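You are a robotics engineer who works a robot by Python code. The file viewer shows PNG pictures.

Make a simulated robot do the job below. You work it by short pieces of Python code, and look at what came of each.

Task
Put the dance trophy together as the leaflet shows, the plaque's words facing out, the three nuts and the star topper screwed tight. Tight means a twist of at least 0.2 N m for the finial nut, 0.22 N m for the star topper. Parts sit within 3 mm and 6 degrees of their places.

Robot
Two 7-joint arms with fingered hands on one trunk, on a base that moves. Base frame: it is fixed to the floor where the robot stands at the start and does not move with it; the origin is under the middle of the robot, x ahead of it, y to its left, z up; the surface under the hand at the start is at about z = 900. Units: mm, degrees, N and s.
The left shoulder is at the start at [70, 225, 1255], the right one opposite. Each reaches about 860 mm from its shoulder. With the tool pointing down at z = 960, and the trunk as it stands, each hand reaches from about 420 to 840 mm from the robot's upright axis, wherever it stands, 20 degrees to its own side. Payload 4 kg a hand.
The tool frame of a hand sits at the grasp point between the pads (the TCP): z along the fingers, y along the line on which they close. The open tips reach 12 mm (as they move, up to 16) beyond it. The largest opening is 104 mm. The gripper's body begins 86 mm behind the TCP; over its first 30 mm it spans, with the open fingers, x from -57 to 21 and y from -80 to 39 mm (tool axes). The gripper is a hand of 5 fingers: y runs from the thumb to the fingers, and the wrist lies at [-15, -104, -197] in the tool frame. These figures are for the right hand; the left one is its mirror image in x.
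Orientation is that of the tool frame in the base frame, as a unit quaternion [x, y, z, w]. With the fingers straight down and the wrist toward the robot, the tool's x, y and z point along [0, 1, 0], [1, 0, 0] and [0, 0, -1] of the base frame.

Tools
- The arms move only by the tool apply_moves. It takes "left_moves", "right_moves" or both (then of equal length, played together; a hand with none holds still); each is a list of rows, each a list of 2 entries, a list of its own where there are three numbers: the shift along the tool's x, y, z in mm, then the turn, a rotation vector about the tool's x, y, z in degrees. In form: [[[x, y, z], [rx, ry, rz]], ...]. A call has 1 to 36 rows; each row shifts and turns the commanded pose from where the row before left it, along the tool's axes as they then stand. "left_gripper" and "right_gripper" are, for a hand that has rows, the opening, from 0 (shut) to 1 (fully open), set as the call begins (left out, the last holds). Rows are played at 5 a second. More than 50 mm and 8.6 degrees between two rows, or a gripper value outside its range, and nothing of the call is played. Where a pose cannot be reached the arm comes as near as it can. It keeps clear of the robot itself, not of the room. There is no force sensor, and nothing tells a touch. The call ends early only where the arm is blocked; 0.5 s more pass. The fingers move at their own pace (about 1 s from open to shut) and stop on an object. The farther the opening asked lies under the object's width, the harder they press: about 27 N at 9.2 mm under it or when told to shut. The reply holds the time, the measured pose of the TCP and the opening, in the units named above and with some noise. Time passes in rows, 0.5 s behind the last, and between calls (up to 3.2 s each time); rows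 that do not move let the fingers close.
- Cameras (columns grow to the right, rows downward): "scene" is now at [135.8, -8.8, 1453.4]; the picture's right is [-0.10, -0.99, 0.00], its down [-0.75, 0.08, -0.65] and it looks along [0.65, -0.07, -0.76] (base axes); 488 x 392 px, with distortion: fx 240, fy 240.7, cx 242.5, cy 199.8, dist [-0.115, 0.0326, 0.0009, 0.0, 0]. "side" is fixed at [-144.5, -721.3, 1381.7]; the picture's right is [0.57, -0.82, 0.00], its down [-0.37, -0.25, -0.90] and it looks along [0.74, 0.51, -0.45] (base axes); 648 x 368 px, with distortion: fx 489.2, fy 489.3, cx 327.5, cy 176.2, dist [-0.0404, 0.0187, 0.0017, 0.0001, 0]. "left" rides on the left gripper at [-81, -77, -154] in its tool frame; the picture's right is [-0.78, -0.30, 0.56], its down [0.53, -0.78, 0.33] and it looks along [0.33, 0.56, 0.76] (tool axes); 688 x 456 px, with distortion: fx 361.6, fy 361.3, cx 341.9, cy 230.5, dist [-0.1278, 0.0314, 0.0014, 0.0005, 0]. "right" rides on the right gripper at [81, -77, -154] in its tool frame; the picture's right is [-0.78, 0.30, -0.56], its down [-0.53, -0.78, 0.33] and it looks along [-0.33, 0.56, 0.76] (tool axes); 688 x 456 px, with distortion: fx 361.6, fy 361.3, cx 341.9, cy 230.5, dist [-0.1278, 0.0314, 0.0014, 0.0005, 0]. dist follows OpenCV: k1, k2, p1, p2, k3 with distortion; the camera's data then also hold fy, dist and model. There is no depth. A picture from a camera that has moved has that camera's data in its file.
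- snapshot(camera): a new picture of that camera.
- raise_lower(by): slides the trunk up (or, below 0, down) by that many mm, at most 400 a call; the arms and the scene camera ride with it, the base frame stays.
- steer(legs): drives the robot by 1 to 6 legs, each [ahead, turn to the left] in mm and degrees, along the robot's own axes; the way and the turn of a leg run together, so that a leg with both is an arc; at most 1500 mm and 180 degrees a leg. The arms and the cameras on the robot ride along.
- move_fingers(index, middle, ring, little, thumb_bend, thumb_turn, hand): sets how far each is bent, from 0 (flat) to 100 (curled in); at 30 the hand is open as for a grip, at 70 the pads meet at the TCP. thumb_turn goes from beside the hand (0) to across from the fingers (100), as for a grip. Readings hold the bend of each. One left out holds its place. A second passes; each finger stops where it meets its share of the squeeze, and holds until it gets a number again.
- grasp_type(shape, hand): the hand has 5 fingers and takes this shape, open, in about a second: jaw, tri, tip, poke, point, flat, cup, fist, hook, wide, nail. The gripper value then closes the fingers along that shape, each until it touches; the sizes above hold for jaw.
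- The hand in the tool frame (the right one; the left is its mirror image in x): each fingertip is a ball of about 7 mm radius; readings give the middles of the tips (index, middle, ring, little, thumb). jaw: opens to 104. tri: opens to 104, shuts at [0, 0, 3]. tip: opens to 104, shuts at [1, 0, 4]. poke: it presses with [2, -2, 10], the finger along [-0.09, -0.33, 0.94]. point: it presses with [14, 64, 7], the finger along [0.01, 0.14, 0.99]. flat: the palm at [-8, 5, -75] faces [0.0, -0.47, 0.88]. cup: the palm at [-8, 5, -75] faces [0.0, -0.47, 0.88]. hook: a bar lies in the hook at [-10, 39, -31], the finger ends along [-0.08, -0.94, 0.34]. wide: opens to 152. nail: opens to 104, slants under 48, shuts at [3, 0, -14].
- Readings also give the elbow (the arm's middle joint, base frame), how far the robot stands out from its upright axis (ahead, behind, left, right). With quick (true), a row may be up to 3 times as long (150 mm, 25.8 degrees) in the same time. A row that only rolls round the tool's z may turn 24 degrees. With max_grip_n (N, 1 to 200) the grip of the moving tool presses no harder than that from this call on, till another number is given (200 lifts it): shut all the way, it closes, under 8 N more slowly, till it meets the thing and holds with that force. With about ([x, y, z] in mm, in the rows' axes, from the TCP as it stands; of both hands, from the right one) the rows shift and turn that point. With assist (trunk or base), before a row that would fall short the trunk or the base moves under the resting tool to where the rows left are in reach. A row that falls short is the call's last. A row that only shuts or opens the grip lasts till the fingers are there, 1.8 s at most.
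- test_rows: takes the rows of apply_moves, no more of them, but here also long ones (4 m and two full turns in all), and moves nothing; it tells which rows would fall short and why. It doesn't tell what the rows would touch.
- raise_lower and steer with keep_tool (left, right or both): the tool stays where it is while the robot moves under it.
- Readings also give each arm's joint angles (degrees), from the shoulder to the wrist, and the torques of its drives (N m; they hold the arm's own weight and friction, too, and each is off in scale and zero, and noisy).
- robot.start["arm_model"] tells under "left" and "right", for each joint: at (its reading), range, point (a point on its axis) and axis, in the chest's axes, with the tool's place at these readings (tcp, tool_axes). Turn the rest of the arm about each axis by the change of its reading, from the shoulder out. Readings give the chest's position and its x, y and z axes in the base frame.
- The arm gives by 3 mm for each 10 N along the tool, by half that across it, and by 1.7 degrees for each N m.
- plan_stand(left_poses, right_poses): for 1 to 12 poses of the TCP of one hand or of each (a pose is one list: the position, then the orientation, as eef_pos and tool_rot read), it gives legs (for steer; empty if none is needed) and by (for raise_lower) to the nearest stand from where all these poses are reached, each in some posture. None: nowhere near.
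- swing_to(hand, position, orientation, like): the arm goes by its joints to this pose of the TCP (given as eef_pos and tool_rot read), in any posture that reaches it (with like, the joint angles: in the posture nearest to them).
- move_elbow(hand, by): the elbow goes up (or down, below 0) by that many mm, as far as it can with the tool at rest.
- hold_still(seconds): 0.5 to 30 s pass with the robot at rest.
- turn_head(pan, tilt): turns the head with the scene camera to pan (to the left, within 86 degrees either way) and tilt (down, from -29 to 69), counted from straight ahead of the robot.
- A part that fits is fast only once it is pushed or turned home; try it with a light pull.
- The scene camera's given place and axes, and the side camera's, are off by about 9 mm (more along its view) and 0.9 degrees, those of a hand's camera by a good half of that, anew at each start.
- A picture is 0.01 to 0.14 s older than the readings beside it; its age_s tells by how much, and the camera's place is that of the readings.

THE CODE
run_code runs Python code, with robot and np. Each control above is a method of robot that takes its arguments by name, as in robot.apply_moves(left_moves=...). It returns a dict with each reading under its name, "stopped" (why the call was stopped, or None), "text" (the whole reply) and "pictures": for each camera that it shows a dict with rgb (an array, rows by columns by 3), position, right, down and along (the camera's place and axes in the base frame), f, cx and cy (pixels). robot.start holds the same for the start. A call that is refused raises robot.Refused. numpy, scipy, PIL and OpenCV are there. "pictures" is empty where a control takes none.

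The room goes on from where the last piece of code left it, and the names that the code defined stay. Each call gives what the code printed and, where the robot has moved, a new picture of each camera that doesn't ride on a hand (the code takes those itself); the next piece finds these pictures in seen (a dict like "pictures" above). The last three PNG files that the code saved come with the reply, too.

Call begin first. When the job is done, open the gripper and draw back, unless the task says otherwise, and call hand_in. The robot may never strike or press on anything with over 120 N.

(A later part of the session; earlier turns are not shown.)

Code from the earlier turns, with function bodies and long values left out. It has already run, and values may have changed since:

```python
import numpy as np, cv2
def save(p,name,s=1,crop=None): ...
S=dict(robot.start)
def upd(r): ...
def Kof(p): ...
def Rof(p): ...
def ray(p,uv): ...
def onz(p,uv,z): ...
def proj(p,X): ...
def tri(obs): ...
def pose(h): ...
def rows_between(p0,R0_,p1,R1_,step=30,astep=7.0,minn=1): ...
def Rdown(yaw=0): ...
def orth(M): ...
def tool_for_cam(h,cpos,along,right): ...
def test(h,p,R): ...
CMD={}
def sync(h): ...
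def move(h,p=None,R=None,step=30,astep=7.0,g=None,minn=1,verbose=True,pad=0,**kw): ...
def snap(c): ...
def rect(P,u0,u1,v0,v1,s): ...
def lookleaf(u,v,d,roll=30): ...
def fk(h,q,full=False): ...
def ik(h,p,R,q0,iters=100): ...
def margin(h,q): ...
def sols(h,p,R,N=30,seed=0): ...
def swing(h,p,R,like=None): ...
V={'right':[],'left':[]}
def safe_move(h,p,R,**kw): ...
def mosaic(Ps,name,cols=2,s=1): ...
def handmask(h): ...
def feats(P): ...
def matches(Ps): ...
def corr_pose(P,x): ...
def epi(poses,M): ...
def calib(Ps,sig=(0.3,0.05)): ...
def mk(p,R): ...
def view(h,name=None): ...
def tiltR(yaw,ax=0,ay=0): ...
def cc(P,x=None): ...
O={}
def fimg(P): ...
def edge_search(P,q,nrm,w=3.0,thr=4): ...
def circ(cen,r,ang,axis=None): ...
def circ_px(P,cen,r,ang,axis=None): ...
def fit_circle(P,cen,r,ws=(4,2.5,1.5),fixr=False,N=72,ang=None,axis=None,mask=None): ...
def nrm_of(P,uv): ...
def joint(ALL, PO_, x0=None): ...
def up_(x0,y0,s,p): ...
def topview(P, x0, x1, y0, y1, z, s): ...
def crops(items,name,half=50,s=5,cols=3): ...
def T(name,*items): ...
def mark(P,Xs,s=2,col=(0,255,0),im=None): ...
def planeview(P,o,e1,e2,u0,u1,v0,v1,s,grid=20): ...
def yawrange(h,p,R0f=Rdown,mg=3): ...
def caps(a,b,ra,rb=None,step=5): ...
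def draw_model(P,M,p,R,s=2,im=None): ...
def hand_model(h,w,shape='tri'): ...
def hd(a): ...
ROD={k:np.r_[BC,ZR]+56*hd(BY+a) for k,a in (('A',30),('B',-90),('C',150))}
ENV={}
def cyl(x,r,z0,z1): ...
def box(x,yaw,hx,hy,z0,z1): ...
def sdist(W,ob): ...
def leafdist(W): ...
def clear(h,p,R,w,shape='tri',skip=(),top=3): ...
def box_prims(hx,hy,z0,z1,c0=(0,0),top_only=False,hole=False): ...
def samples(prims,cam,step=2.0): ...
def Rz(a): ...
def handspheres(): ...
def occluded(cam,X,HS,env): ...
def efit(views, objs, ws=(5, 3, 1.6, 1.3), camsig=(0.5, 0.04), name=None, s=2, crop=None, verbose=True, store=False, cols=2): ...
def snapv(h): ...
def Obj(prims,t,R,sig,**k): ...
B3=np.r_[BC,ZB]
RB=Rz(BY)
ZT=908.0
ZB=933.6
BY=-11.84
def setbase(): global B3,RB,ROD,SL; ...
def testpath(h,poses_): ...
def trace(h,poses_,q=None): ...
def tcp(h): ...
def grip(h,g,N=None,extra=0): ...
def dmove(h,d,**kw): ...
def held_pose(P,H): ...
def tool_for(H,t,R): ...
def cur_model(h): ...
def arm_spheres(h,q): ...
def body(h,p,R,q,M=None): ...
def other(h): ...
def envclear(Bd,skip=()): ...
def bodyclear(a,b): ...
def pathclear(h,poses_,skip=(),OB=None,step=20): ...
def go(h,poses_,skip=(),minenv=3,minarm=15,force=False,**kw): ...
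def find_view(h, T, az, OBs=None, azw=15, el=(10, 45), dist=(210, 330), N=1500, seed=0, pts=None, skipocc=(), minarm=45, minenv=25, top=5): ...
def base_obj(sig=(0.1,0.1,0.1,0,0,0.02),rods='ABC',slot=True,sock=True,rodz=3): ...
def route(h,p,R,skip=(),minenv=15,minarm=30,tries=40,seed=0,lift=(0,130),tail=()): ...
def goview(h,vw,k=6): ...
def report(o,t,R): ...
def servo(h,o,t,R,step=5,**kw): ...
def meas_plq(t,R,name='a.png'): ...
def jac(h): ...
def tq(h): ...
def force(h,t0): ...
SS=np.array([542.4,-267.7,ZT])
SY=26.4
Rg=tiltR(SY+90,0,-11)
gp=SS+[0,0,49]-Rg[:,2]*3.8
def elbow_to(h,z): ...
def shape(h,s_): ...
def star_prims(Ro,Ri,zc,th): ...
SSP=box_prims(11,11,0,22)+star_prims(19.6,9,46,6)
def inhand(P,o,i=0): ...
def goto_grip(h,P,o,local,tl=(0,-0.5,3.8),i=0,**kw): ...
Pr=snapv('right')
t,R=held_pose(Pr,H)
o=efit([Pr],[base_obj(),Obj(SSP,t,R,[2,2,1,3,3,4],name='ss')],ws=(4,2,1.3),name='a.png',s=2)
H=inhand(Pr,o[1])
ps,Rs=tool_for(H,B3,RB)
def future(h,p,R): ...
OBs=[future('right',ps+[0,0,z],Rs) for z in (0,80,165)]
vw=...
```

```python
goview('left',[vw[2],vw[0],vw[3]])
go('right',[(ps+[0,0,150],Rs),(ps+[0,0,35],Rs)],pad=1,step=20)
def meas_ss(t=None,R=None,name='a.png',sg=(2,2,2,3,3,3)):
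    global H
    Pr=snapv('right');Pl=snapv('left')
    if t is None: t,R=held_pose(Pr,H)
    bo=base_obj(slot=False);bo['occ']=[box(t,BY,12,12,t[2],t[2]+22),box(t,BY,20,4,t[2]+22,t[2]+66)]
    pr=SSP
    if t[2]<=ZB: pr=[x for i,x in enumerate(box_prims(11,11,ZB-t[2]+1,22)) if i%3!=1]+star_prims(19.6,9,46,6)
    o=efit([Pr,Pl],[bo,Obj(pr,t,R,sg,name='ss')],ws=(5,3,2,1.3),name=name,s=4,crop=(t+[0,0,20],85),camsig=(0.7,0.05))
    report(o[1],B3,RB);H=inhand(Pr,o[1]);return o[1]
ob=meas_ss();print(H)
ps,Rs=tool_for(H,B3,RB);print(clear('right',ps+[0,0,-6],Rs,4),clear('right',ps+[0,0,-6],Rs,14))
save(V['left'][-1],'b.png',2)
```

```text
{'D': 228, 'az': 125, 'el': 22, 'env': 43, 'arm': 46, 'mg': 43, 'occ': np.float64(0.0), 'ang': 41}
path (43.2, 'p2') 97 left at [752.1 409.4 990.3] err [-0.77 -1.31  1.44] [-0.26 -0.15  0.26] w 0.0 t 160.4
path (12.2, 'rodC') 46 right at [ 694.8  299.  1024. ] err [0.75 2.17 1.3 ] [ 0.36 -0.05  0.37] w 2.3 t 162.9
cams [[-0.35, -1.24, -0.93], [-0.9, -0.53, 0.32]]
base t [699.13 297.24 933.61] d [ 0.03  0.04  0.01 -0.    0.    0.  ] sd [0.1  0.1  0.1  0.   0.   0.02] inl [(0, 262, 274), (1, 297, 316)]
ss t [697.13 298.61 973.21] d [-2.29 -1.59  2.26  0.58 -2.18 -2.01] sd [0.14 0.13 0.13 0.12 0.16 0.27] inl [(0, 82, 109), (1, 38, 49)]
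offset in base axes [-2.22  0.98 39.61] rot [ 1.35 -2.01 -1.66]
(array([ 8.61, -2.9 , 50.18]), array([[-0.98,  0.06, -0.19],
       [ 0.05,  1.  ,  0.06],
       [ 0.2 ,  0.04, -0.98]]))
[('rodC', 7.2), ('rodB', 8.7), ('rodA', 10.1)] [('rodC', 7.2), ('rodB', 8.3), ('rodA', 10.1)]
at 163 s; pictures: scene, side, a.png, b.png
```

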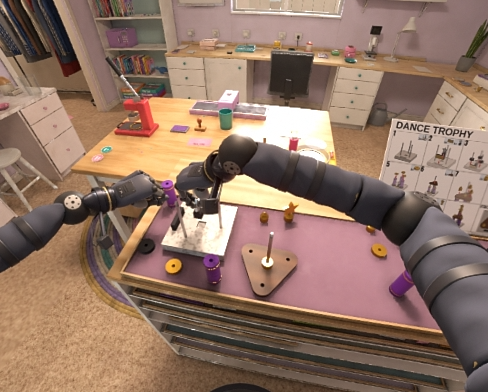

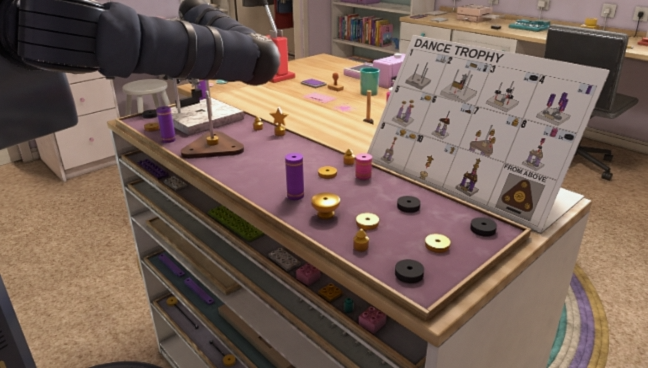

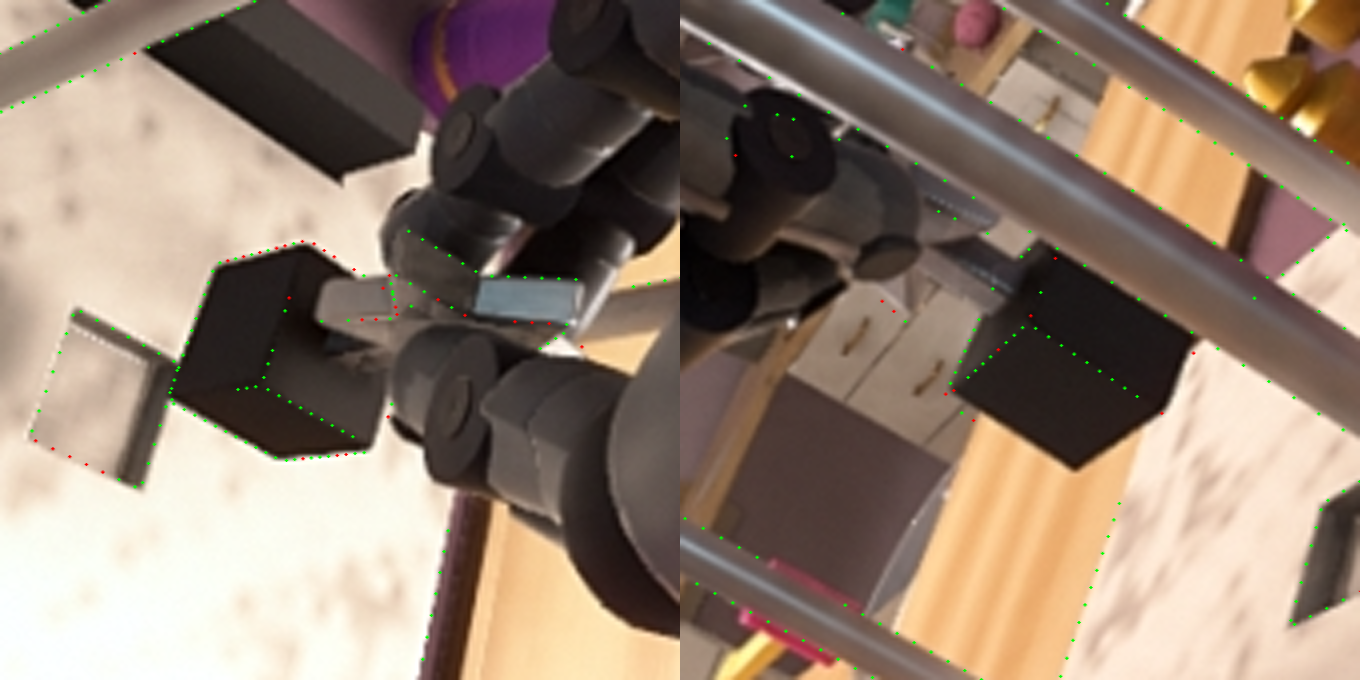

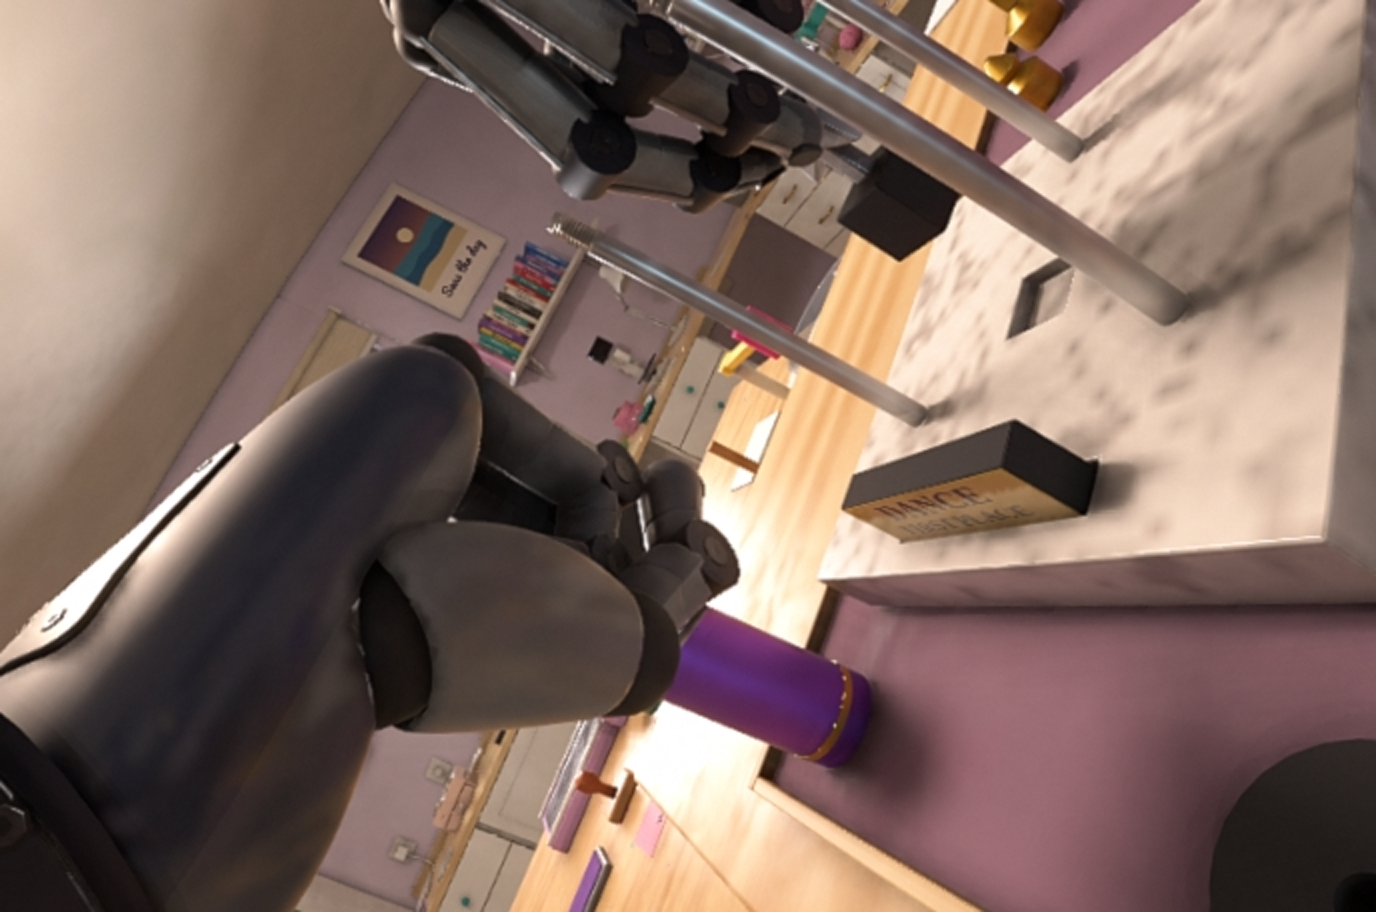

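```python
servo('right',ob,B3+[0,0,35],RB)
dmove('right',[0,0,-31],step=10,pad=1)
Pr=snapv('right');Pl=snapv('left');t,R=held_pose(Pr,H)
_occ=occluded
def occluded(cam,X,HS,env):
    if HS is not None: HS=HS[np.linalg.norm(HS[:,:3]-cam,axis=1)>HS[:,3]+45]
    return _occ(cam,X,HS,env)
for hx,hz in ((11,22),(10.7,22),(10.5,22),(10.7,21.3)):
    bo=base_obj(slot=False);bo['occ']=[box(t,BY,12,12,t[2],t[2]+22),box(t,BY,20,4,t[2]+22,t[2]+66)]
    o=efit([Pr,Pl],[bo,Obj(box_prims(hx,hx,0,hz),t,R,(2,2,2,3,3,3),name='ss',step=1,occ=[box(t,BY,20,4,t[2]+26,t[2]+66)])],ws=(4,2,1.3),name='a.png',s=6,crop=(t+[0,0,10],55),camsig=(0.7,0.05))
    report(o[1],B3,RB)
```

```text
right at [ 697.6  297.9 1020.2] err [-0.4   1.76  2.01] [0.18 0.17 0.13] w 2.3 t 163.9
right at [699.6 298.2 989. ] err [1.6  2.06 1.81] [0.18 0.17 0.13] w 1.6 t 165.0
cams [[-0.72, -1.09, -0.28], [-0.93, -0.45, 0.52]]
base t [699.14 297.24 933.59] d [ 0.04  0.04 -0.01 -0.   -0.    0.  ] sd [0.1  0.1  0.1  0.   0.   0.02] inl [(0, 214, 245), (1, 266, 294)]
ss t [699.08 296.67 939.29] d [-1.25 -1.61  0.88 -0.56 -2.02  1.34] sd [0.16 0.13 0.13 0.27 0.38 0.26] inl [(0, 103, 127), (1, 48, 67)]
offset in base axes [ 0.09 -0.52  5.69] rot [-0.3  -2.    1.01]
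cams [[-0.71, -1.07, -0.23], [-0.94, -0.44, 0.52]]
base t [699.14 297.24 933.59] d [ 0.04  0.04 -0.01 -0.   -0.    0.  ] sd [0.1  0.1  0.1  0.   0.   0.02] inl [(0, 217, 245), (1, 268, 294)]
ss t [698.86 296.58 938.78] d [-1.48 -1.71  0.36 -0.28  0.3   0.75] sd [0.13 0.12 0.13 0.24 0.33 0.26] inl [(0, 114, 126), (1, 67, 79)]
offset in base axes [-0.11 -0.66  5.18] rot [-0.5   0.33  0.43]
cams [[-0.7, -1.05, -0.12], [-0.91, -0.47, 0.39]]
base t [699.14 297.24 933.59] d [ 0.04  0.04 -0.01 -0.   -0.    0.  ] sd [0.1  0.1  0.1  0.   0.   0.02] inl [(0, 214, 246), (1, 265, 294)]
ss t [698.99 296.61 938.4 ] d [-1.35 -1.67 -0.01  0.04  0.86  0.2 ] sd [0.13 0.12 0.12 0.24 0.31 0.26] inl [(0, 117, 125), (1, 69, 82)]
offset in base axes [ 0.01 -0.6   4.8 ] rot [-0.31  0.95 -0.13]
cams [[-0.7, -1.07, -0.18], [-0.92, -0.49, 0.41]]
base t [699.14 297.24 933.59] d [ 0.04  0.04 -0.01 -0.   -0.    0.  ] sd [0.1  0.1  0.1  0.   0.   0.02] inl [(0, 216, 244), (1, 264, 293)]
ss t [699.05 296.51 938.92] d [-1.29 -1.77  0.5  -0.81 -1.18  0.8 ] sd [0.13 0.12 0.12 0.24 0.25 0.27] inl [(0, 118, 125), (1, 86, 88)]
offset in base axes [ 0.09 -0.69  5.32] rot [-0.72 -1.22  0.47]
at 165 s; pictures: scene, side, a.png
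```

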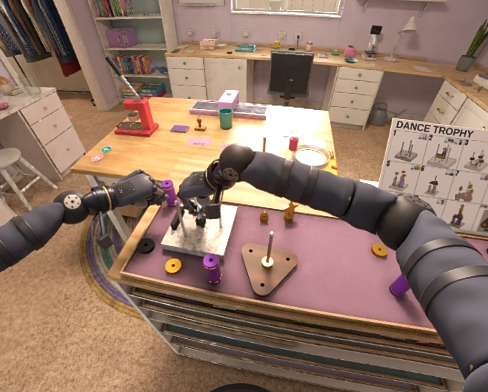

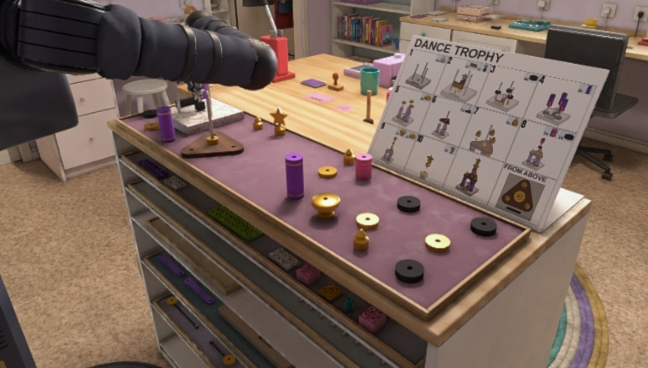

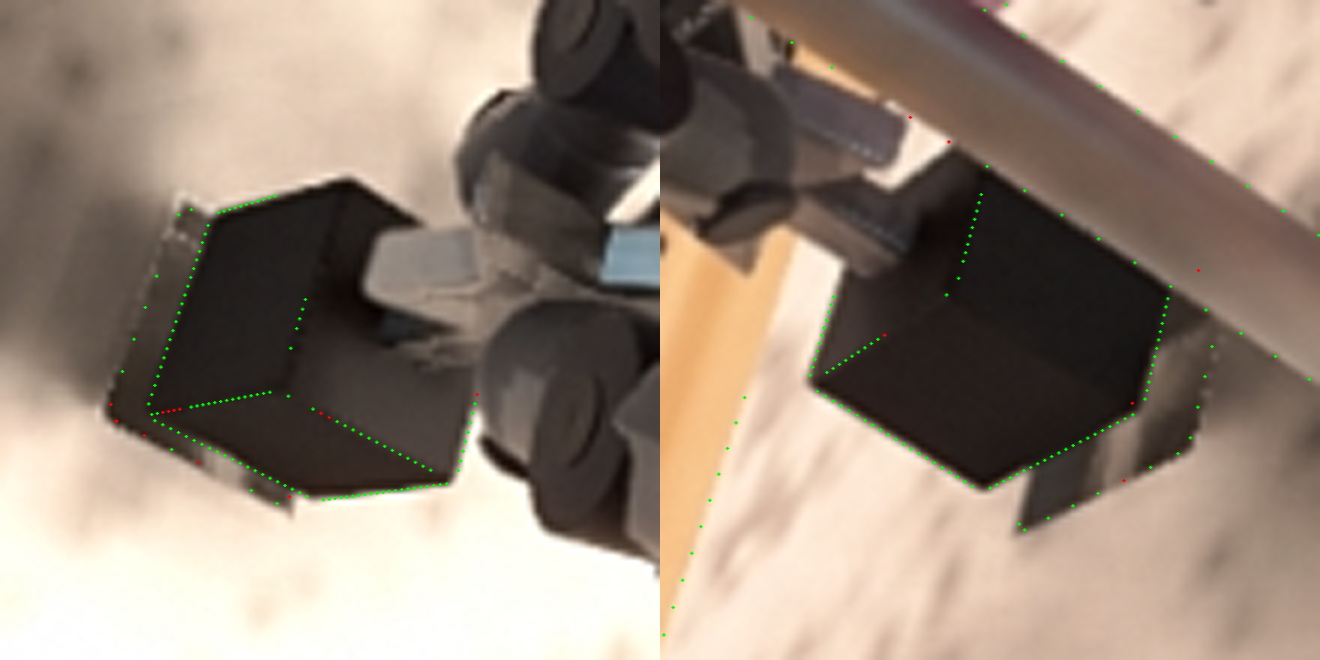

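```python
def meas_ss(t,R=None,name='a.png',sg=(1.5,1.5,2,1.5,1.5,1.5)):
    Pr=snapv('right');Pl=snapv('left');R=RB if R is None else R
    bo=base_obj(slot=False,sock=t[2]>ZB+3);bo['occ']=[box(t,BY,12,12,t[2],t[2]+22),box(t,BY,20,4,t[2]+22,t[2]+66)]
    pr=box_prims(10.7,10.7,0.3,21.7)
    if t[2]<=ZB: pr=[x for i,x in enumerate(box_prims(10.7,10.7,ZB-t[2]+1.5,21.7)) if i%3!=1]
    o=efit([Pr,Pl],[bo,Obj(pr,t,R,sg,name='ss',step=1,occ=[box(t,BY,19,3,t[2]+28,t[2]+66)])],ws=(4,2,1.3),name=name,s=6,crop=(t+[0,0,10],55),camsig=(0.7,0.05),verbose=False)
    report(o[1],B3,RB);return o[1]
dmove('right',RB@[0,0.6,-3.3],step=2,pad=1)
ob=meas_ss(B3+[0,0,1.6]);d=RB.T@(ob['t']-B3)
if max(abs(d[0]),abs(d[1]))>0.35:
    dmove('right',RB@[-d[0],-d[1],0],pad=1);ob=meas_ss(ob['t']);d=RB.T@(ob['t']-B3)
if max(abs(d[0]),abs(d[1]))<0.5:
    t0=tq('right')
    dmove('right',[0,0,-5],step=1.5,pad=1);ob=meas_ss(ob['t']+[0,0,-4.5],name='b.png');print(force('right',t0))
```

```text
right at [698.4 298.5 986.6] err [0.28 1.77 2.71] [0.18 0.17 0.13] w 1.6 t 165.7
offset in base axes [-0.01 -0.31  1.81] rot [-0.78 -0.47  0.52]
right at [698.2 298.5 981.6] err [0.08 1.77 2.71] [0.18 0.17 0.13] w 1.6 t 166.8
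offset in base axes [-0.04 -0.63 -3.42] rot [-1.21 -0.29  0.7 ]
[ 0.06 -0.46  0.18]
at 167 s; pictures: scene, side, a.png, b.png
```

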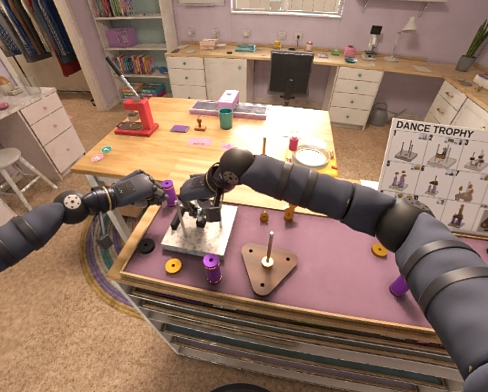

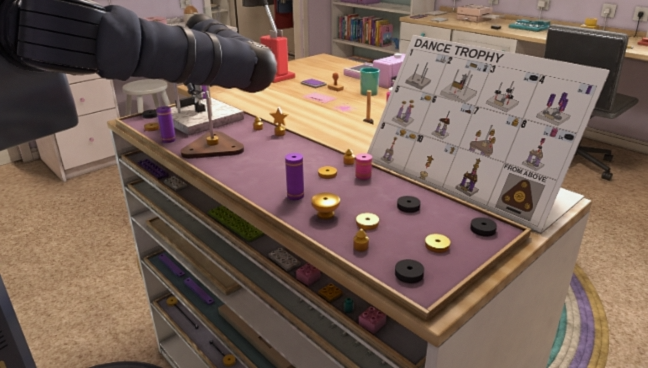

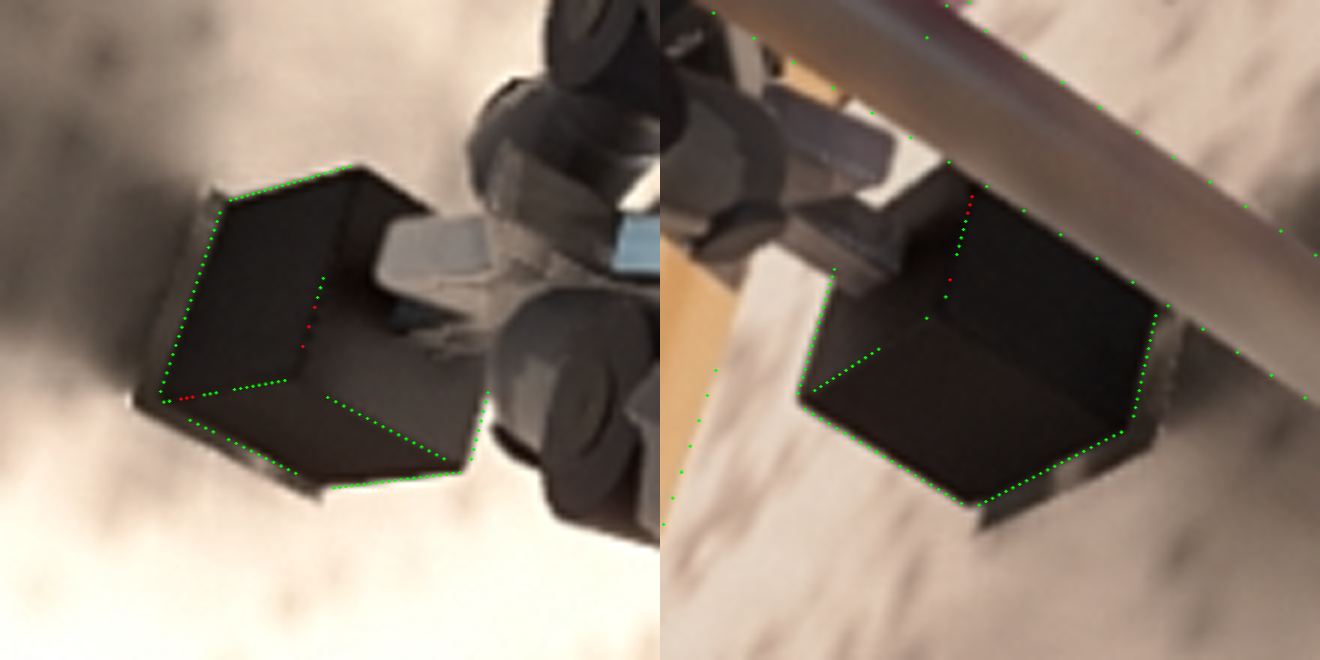

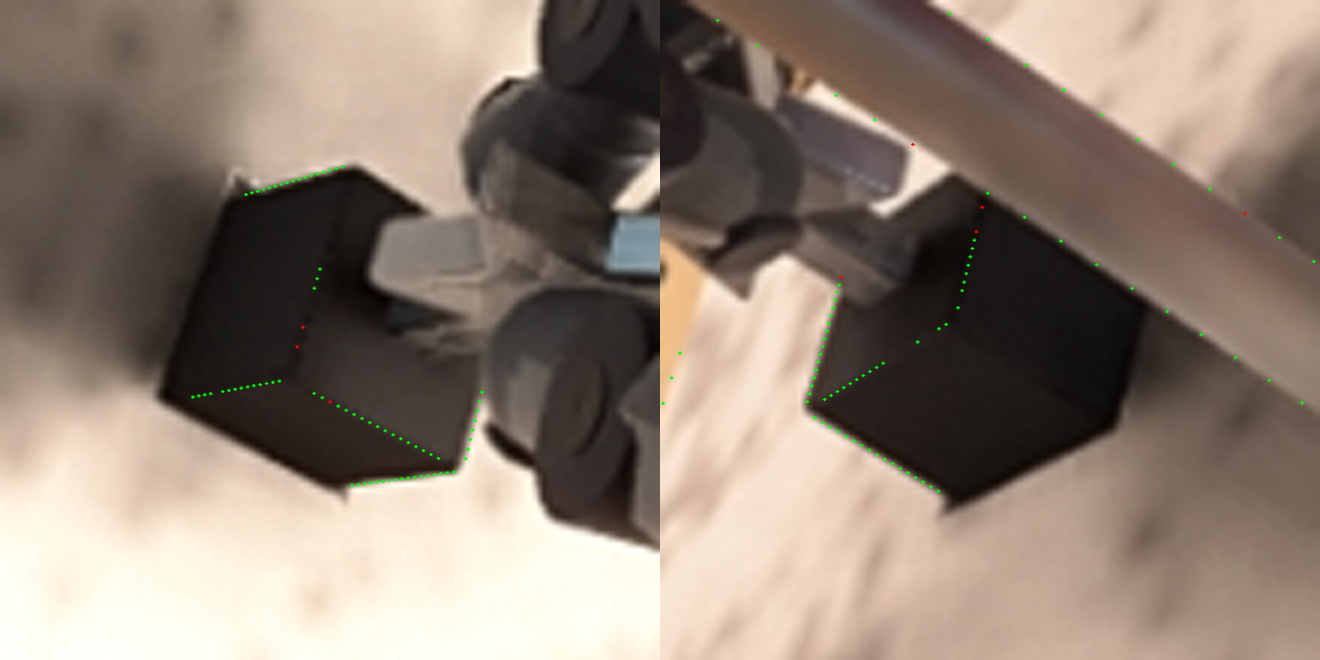

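```python
for i in range(3):
    dmove('right',[0,0,-1.8],step=1,pad=1);ob=meas_ss(ob['t']+[0,0,-0.8],name='b.png');F=force('right',t0);print(F)
    if F[2]<-5: break
```

```text
right at [699.1 298.3 980. ] err [0.98 1.57 2.91] [0.18 0.17 0.13] w 2.2 t 167.5
offset in base axes [ 0.09 -0.7  -4.68] rot [-1.52 -0.74  0.01]
[-0.52 -0.4   0.46]
right at [699.7 299.6 979.1] err [1.58 2.87 3.81] [0.28 0.04 0.14] w 2.2 t 168.2
offset in base axes [-0.02 -0.5  -5.75] rot [-1.74 -0.43 -0.12]
[-0.41 -0.01 -1.89]
right at [699.9 299.9 978.9] err [1.78 3.17 5.41] [ 0.26 -0.07  0.14] w 1.7 t 169.3
offset in base axes [-0.34 -0.14 -5.86] rot [-1.05 -0.12  3.05]
[-1.28 -0.25 -3.85]
at 169 s; pictures: scene, side, b.png
```

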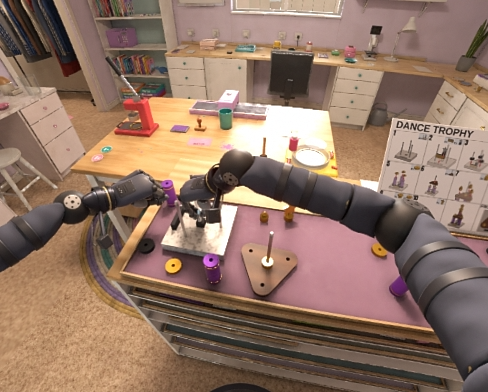

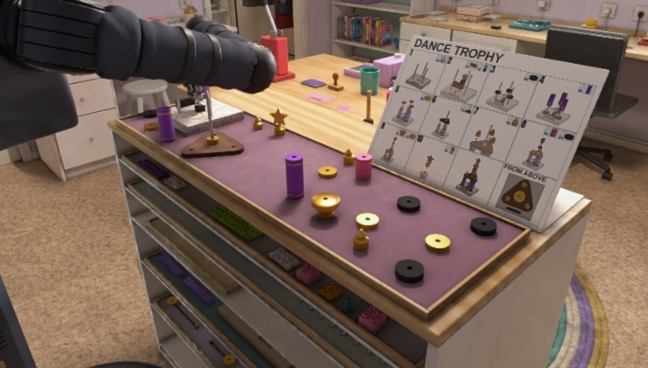

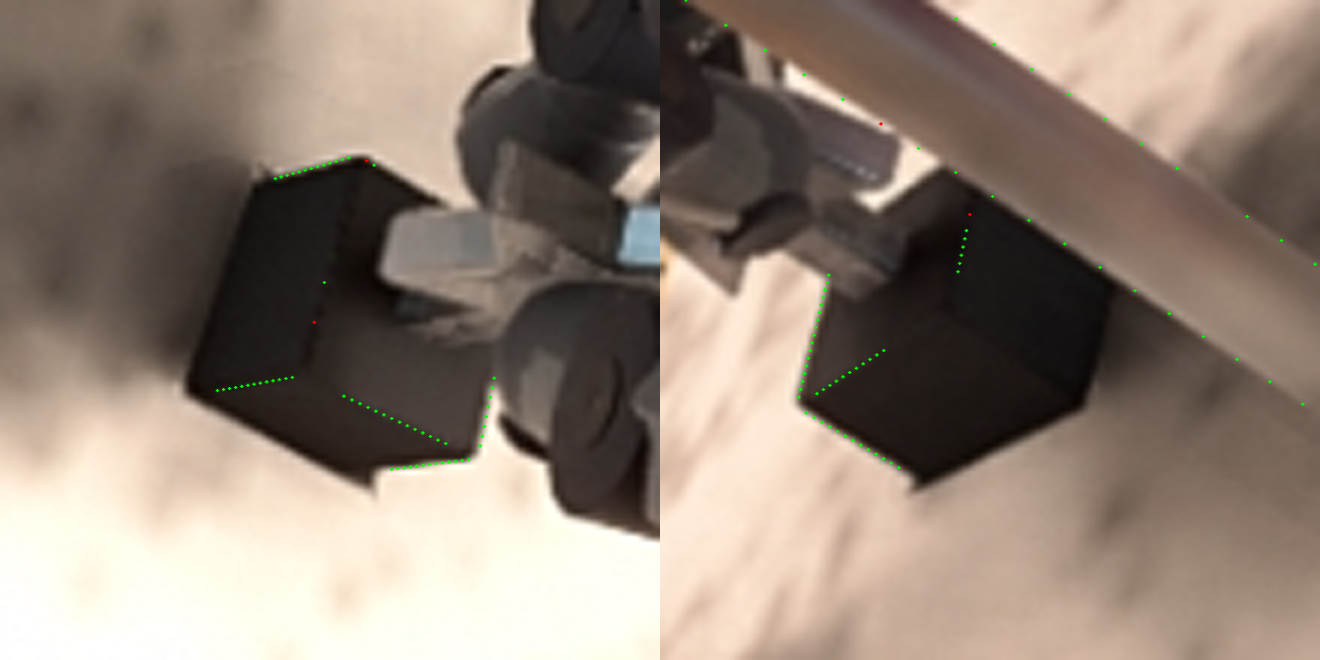

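```python
dmove('right',[0,0,2],step=1,pad=1)
ob=meas_ss(ob['t'],name='b.png')
grip('right',0.15)
dmove('right',[0,0,35],step=8,pad=1)
Pr=snapv('right');Pl=snapv('left')
pr=[x for i,x in enumerate(box_prims(10.7,10.7,7.5,21.7)) if i%3!=1]+star_prims(19.6,9,46,6)
o=efit([Pr,Pl],[base_obj(slot=False,sock=False),Obj(pr,B3+[0,0,-6],RB,(1,1,1,1,1,3),name='ss',step=1)],ws=(4,2,1.3),name='a.png',s=5,crop=(B3+[0,0,25],70),camsig=(0.7,0.05));report(o[1],B3,RB)
ENV['ss']=[box(B3,BY,11,11,ZB,ZB+16),box(B3,BY,19,3,ZB,ZB+60)]
```

```text
right at [699.4 299.8 979.3] err [1.28 3.07 3.81] [ 0.26 -0.07  0.14] w 1.0 t 170.0
offset in base axes [-0.38 -0.38 -5.86] rot [-0.96 -0.55  2.41]
right w 14.3 [9.6, 14.8, 4.3] [-9.5, 14.7, 4.5] [0.4, -15.9, 3.1] None
right at [ 699.4  297.2 1013. ] err [1.28 0.47 2.51] [0.17 0.06 0.13] w 14.3 t 172.9
cams [[-0.81, -0.12, -0.97], [-0.87, -0.52, 0.51]]
base t [699.14 297.21 933.61] d [ 0.04  0.01  0.01 -0.   -0.    0.  ] sd [0.1  0.1  0.1  0.   0.   0.02] inl [(0, 256, 275), (1, 265, 282)]
ss t [698.61 297.2  927.79] d [-0.49  0.    0.19 -0.01 -0.02  0.76] sd [0.13 0.12 0.12 0.1  0.11 0.2 ] inl [(0, 185, 224), (1, 156, 184)]
offset in base axes [-0.48 -0.09 -5.81] rot [-0.01 -0.02  0.76]
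at 173 s; pictures: scene, side, b.png, a.png
```

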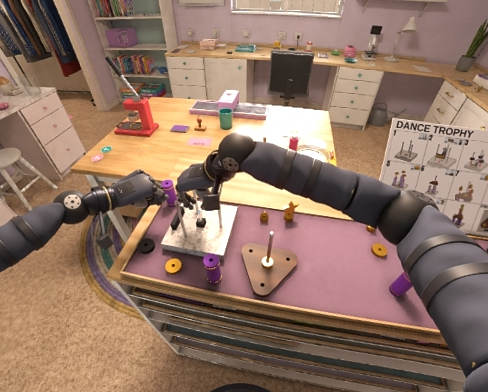

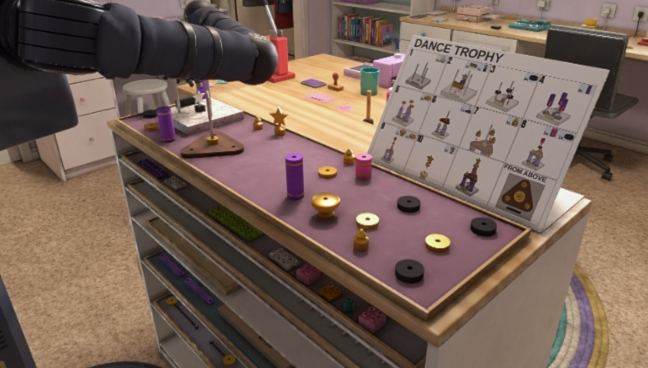

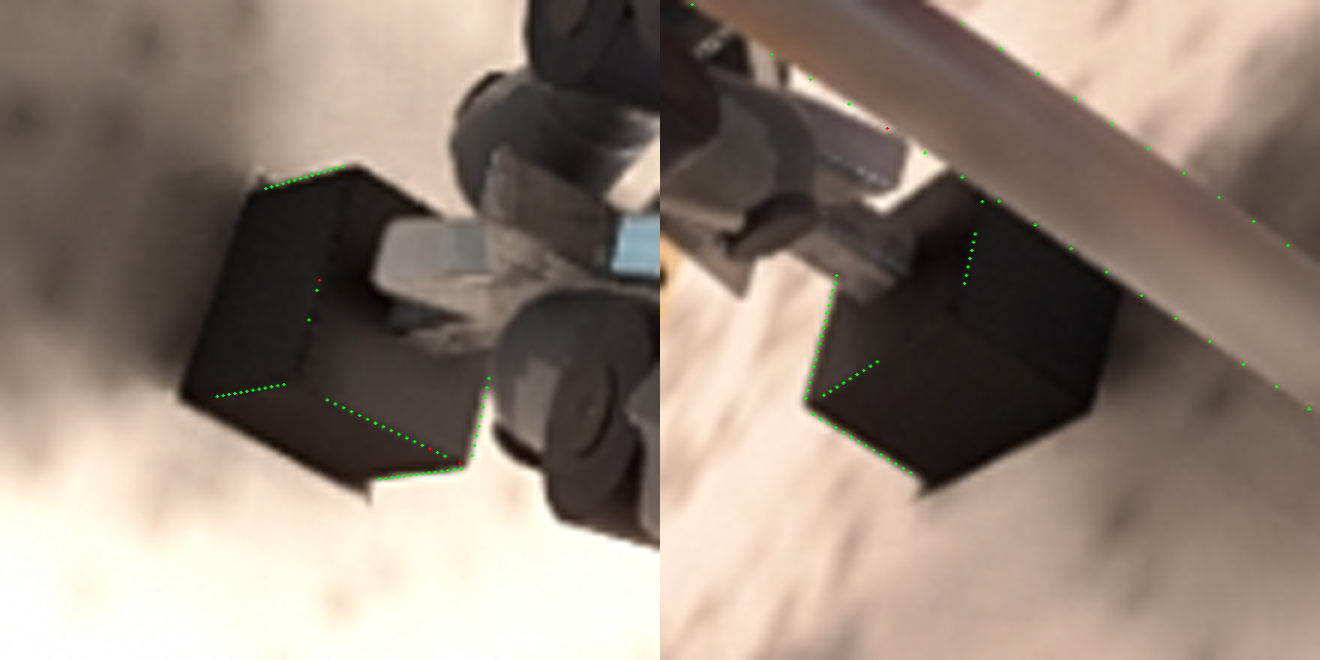

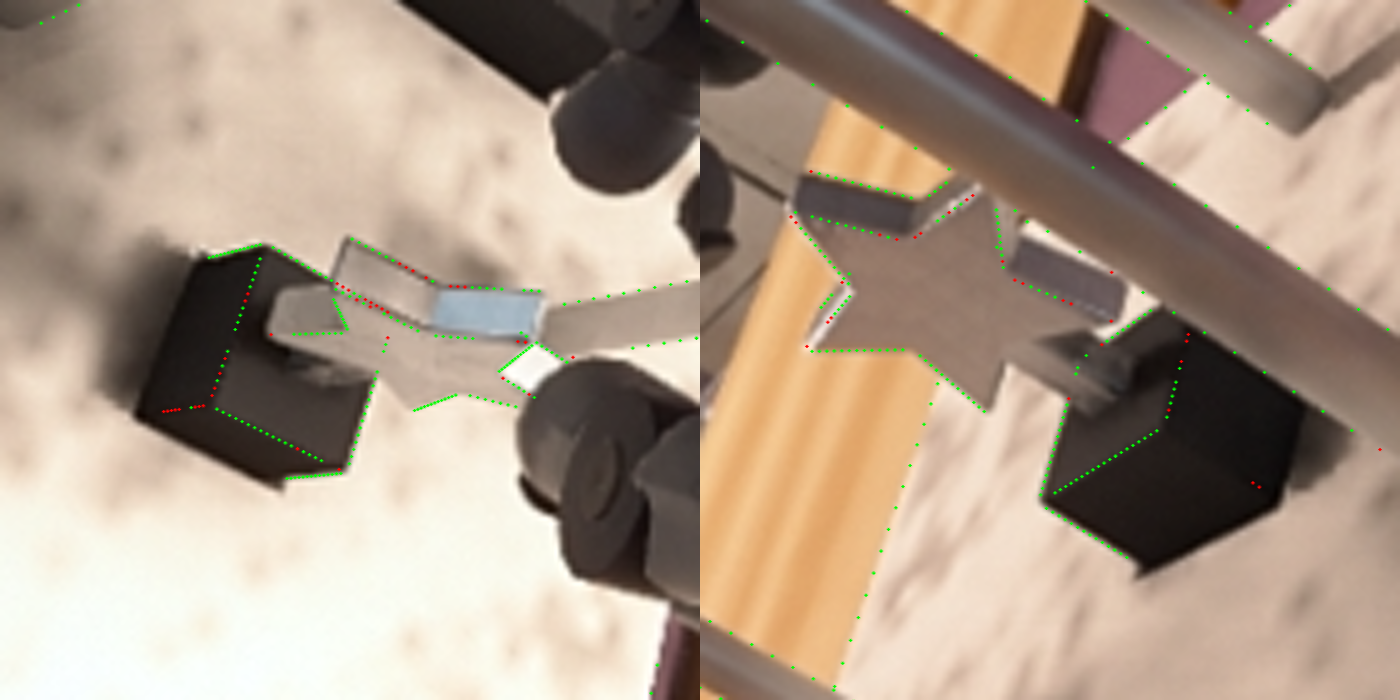

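```python
go('right',[(CMD['right'][0]+[0,0,140],CMD['right'][1]),([620,0,1150],Rdown(40))],minenv=2)
YR={'A':45,'B':35,'C':45}
Mopen=hand_model('right',56)
def future(h,p,R,M=None):
    q,ok=ik(h,np.array(p,float),R,S[h+'_joint angles'])
    if not ok: print('ik fails',p)
    return body(h,np.array(p,float),R,q,M)
OBs=[future('right',ROD[k]+[0,0,z],Rdown(YR[k]),Mopen) for k in 'CAB' for z in (20,-65,100)]
for k in 'ABC': print(k,clear('right',ROD[k]+[0,0,-68],Rdown(YR[k]),56))
pts=[ROD[k]+[0,0,z] for k in 'ABC' for z in (-20,0,10)]
vw=find_view('left',B3+[0,0,125],85,OBs=OBs,azw=20,el=(3,22),dist=(230,340),pts=pts,skipocc=['rodA','rodB','rodC'],N=2500)
```

```text
path (10.3, 'rodB') 44 right at [ 618.3    1.5 1151.7] err [-1.7  1.5  1.7] [ 0.26  0.01 -0.05] w 14.3 t 177.1
A [('ss', 1.6), ('rodA', 10.7), ('p2', 35.0)]
B [('rodB', 10.7), ('ss', 11.4), ('rodA', 36.0)]
C [('rodC', 10.7), ('plq', 30.5), ('rodA', 36.7)]
[716.93 427.84 974.38] {'D': 243, 'az': 103, 'el': 15, 'env': 37, 'arm': 48, 'mg': 23, 'occ': np.float64(0.0), 'ang': 68}
[ 800.63  424.68 1117.9 ] {'D': 266, 'az': 95, 'el': 3, 'env': 112, 'arm': 52, 'mg': 16, 'occ': np.float64(0.0), 'ang': 41}
[ 791.74  422.82 1157.48] {'D': 292, 'az': 85, 'el': 6, 'env': 128, 'arm': 59, 'mg': 22, 'occ': np.float64(0.0), 'ang': 65}
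[ 775.2   420.12 1102.09] {'D': 265, 'az': 104, 'el': 10, 'env': 104, 'arm': 49, 'mg': 18, 'occ': np.float64(0.0), 'ang': 31}
[ 787.79  420.3  1164.82] {'D': 293, 'az': 84, 'el': 7, 'env': 134, 'arm': 60, 'mg': 17, 'occ': np.float64(0.0), 'ang': 64}
at 177 s; pictures: scene, side
```

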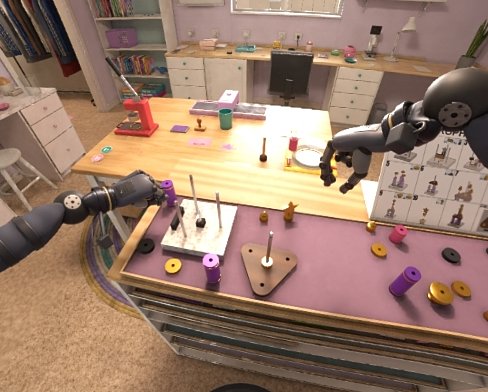

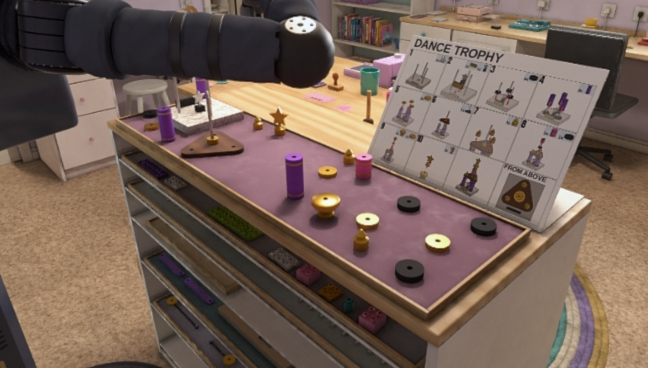

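```python
VIEWL=goview('left',[vw[1],vw[3],vw[2]])
YR['A']=68;print(clear('right',ROD['A']+[0,0,-68],Rdown(68),56))
def cylp(R_,hh,hole=4.3,bottom=True):
    P_=[('circ',(0,0,hh),R_,'top'),('sil',(0,0),R_,0,hh)]
    if hole: P_.append(('circ',(0,0,hh),hole,'hole'))
    if bottom: P_.append(('circ',(0,0,0),R_,'bottom'))
    return P_
DIM={'k':(21.9,12),'g':(20,10),'p':(17,85),'pk':(17,45)}
def dim(k): return DIM['pk'] if k=='pk' else DIM[k[0]]
def best_yaws(h,k,zg,w,yaws,pos=None):
    out=[]
    for y in yaws:
        p=np.r_[(O[k] if pos is None else pos)[:2],ZT+zg+3.8];R=Rdown(y);q,ok=ik(h,p,R,S[h+'_joint angles'])
        cl=min([clear(h,p+[0,0,z],R,w,skip=(k,'table'),top=1)[0] for z in (0,30,60)],key=lambda x:x[1]);out.append((y,cl,ok,round(margin(h,q).min())))
    return out
def hover(h,k,yaw,w,zup=40,name='a.png'):
    R_,hh=dim(k);grip(h,w/104);R=Rdown(yaw);p=np.r_[O[k][:2],ZT+hh+zup]
    rt_=route(h,p+[0,0,max(0,1080-p[2])],R,tail=[(p,R)]);go(h,rt_+[(p,R)],pad=1)
    P=snapv(h);o=efit([P],[Obj(cylp(R_,hh,bottom=False),np.r_[O[k][:2],ZT],np.eye(3),[3,3,0.3,0,0,0],self=[k],name=k)],ws=(6,3,2,1.3),name=name,s=3,crop=(np.r_[O[k][:2],ZT+hh],110))
    return P,o[0]
def take(h,k,P,o,zg,N=12,name='b.png',lift=22):
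    R_,hh=dim(k)
    goto_grip(h,P,o,[0,0,zg],tl=(0,0.2,3.8),step=10,pad=1)
    grip(h,0,N);dmove(h,[0,0,lift],step=8,pad=1);ENV.pop(k,None)
    P=snapv(h);o2=efit([P],[Obj(cylp(R_,hh),o['t']+[0,0,lift],np.eye(3),[2,2,0.7,2,2,0],name=k)],ws=(6,4,2,1.3),name=name,s=4,crop=(o['t']+[0,0,lift+hh*0.7],100))
    H=inhand(P,o2[0]);print('H',H[0],'axis',H[1][:,2]);return H
O['k2']=np.array([594.8,-533,920]);O['k3']=np.array([410,-483,920])
for k in ('k1','k2','k3'): print(k,best_yaws('right',k,7.7,58,(-40,-20,0,20,40)))
P,o=hover('right','k1',10,58)
```

```text
{'D': 266, 'az': 95, 'el': 3, 'env': 112, 'arm': 52, 'mg': 16, 'occ': np.float64(0.0), 'ang': 41}
path (47.3, 'p2') 352 left at [ 798.9  422.7 1120.4] err [-1.73 -1.98  2.5 ] [-0.   -0.05 -0.04] w 0.0 t 179.0
[('rodA', 10.7), ('ss', 15.6), ('p2', 31.9)]
k1 [(-40, ('g2', 34.7), True, 45), (-20, ('g2', 30.2), True, 49), (0, ('g2', 34.3), True, 55), (20, ('g2', 45.2), True, 37), (40, ('leaf', 56.9), True, 30)]
k2 [(-40, ('leaf', 24.2), True, 61), (-20, ('leaf', 21.6), True, 54), (0, ('leaf', 18.9), True, 30), (20, ('leaf', 21.7), False, 8), (40, ('leaf', 29.7), False, 0)]
k3 [(-40, ('g3', 31.2), True, 31), (-20, ('g3', 23.0), True, 32), (0, ('g3', 20.2), True, 32), (20, ('g3', 21.4), True, 20), (40, ('g3', 32.3), True, 12)]
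right w 55.7 [9.4, 36.1, 4.1] [-8.6, 35.5, 4.4] [-0.1, -36.6, 2.9] None
path (31.3, 'k1') 330 right at [ 593.4 -388.6  960.6] err [0.75 1.14 0.6 ] [ 0.09 -0.07 -0.02] w 55.6 t 184.9
cams [[-0.0, 0.03, -0.37]]
k1 t [ 592.8  -390.81  908.13] d [ 0.16 -1.07  0.13  0.   -0.   -0.  ] sd [0.53 0.52 0.27 0.   0.   0.  ] inl [(0, 90, 91)]
at 185 s; pictures: scene, side, a.png
```

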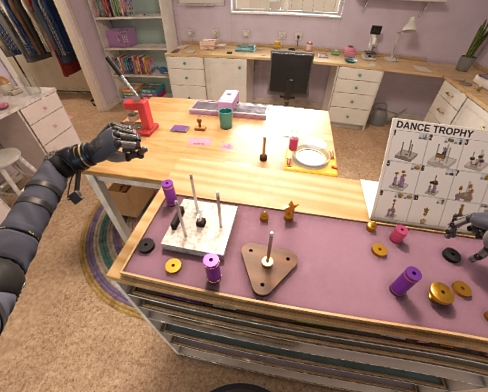

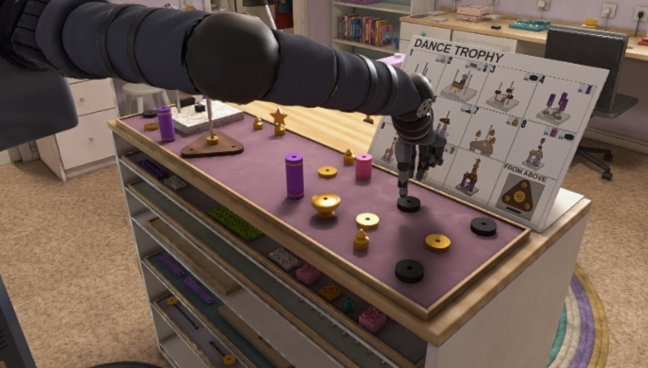

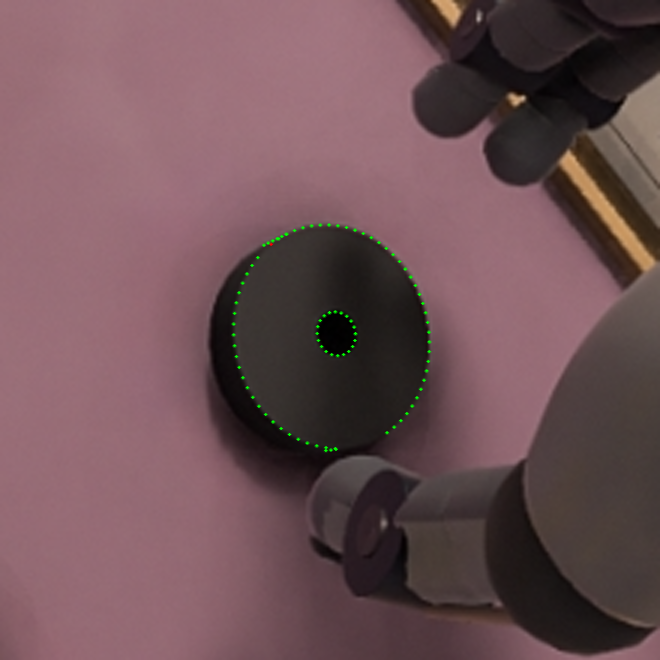

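```python
H=take('right','k1',P,o,8.0)
```

```text
shift [ -0.31  -2.52 -40.43]
right at [ 593.8 -391.7  920.2] err [1.46 0.56 0.63] [ 0.1  -0.24 -0.02] w 57.9 t 186.6
right w 44.5 [9.3, 28.3, 4.0] [-8.2, 27.7, 3.8] [-0.7, -30.7, 2.9] None
right at [ 592.9 -391.6  942.1] err [0.56 0.66 0.53] [ 0.09 -0.07 -0.02] w 33.9 t 188.6
cams [[0.08, -0.04, -0.26]]
k1 t [ 591.46 -390.24  930.64] d [-1.34  0.57  0.51 -1.02  0.32 -0.  ] sd [0.54 0.52 0.46 0.39 0.41 0.  ] inl [(0, 82, 84)]
H [ 0.81 -2.03 12.01] axis [ 0.02  0.01 -1.  ]
at 189 s; pictures: scene, side, b.png
```

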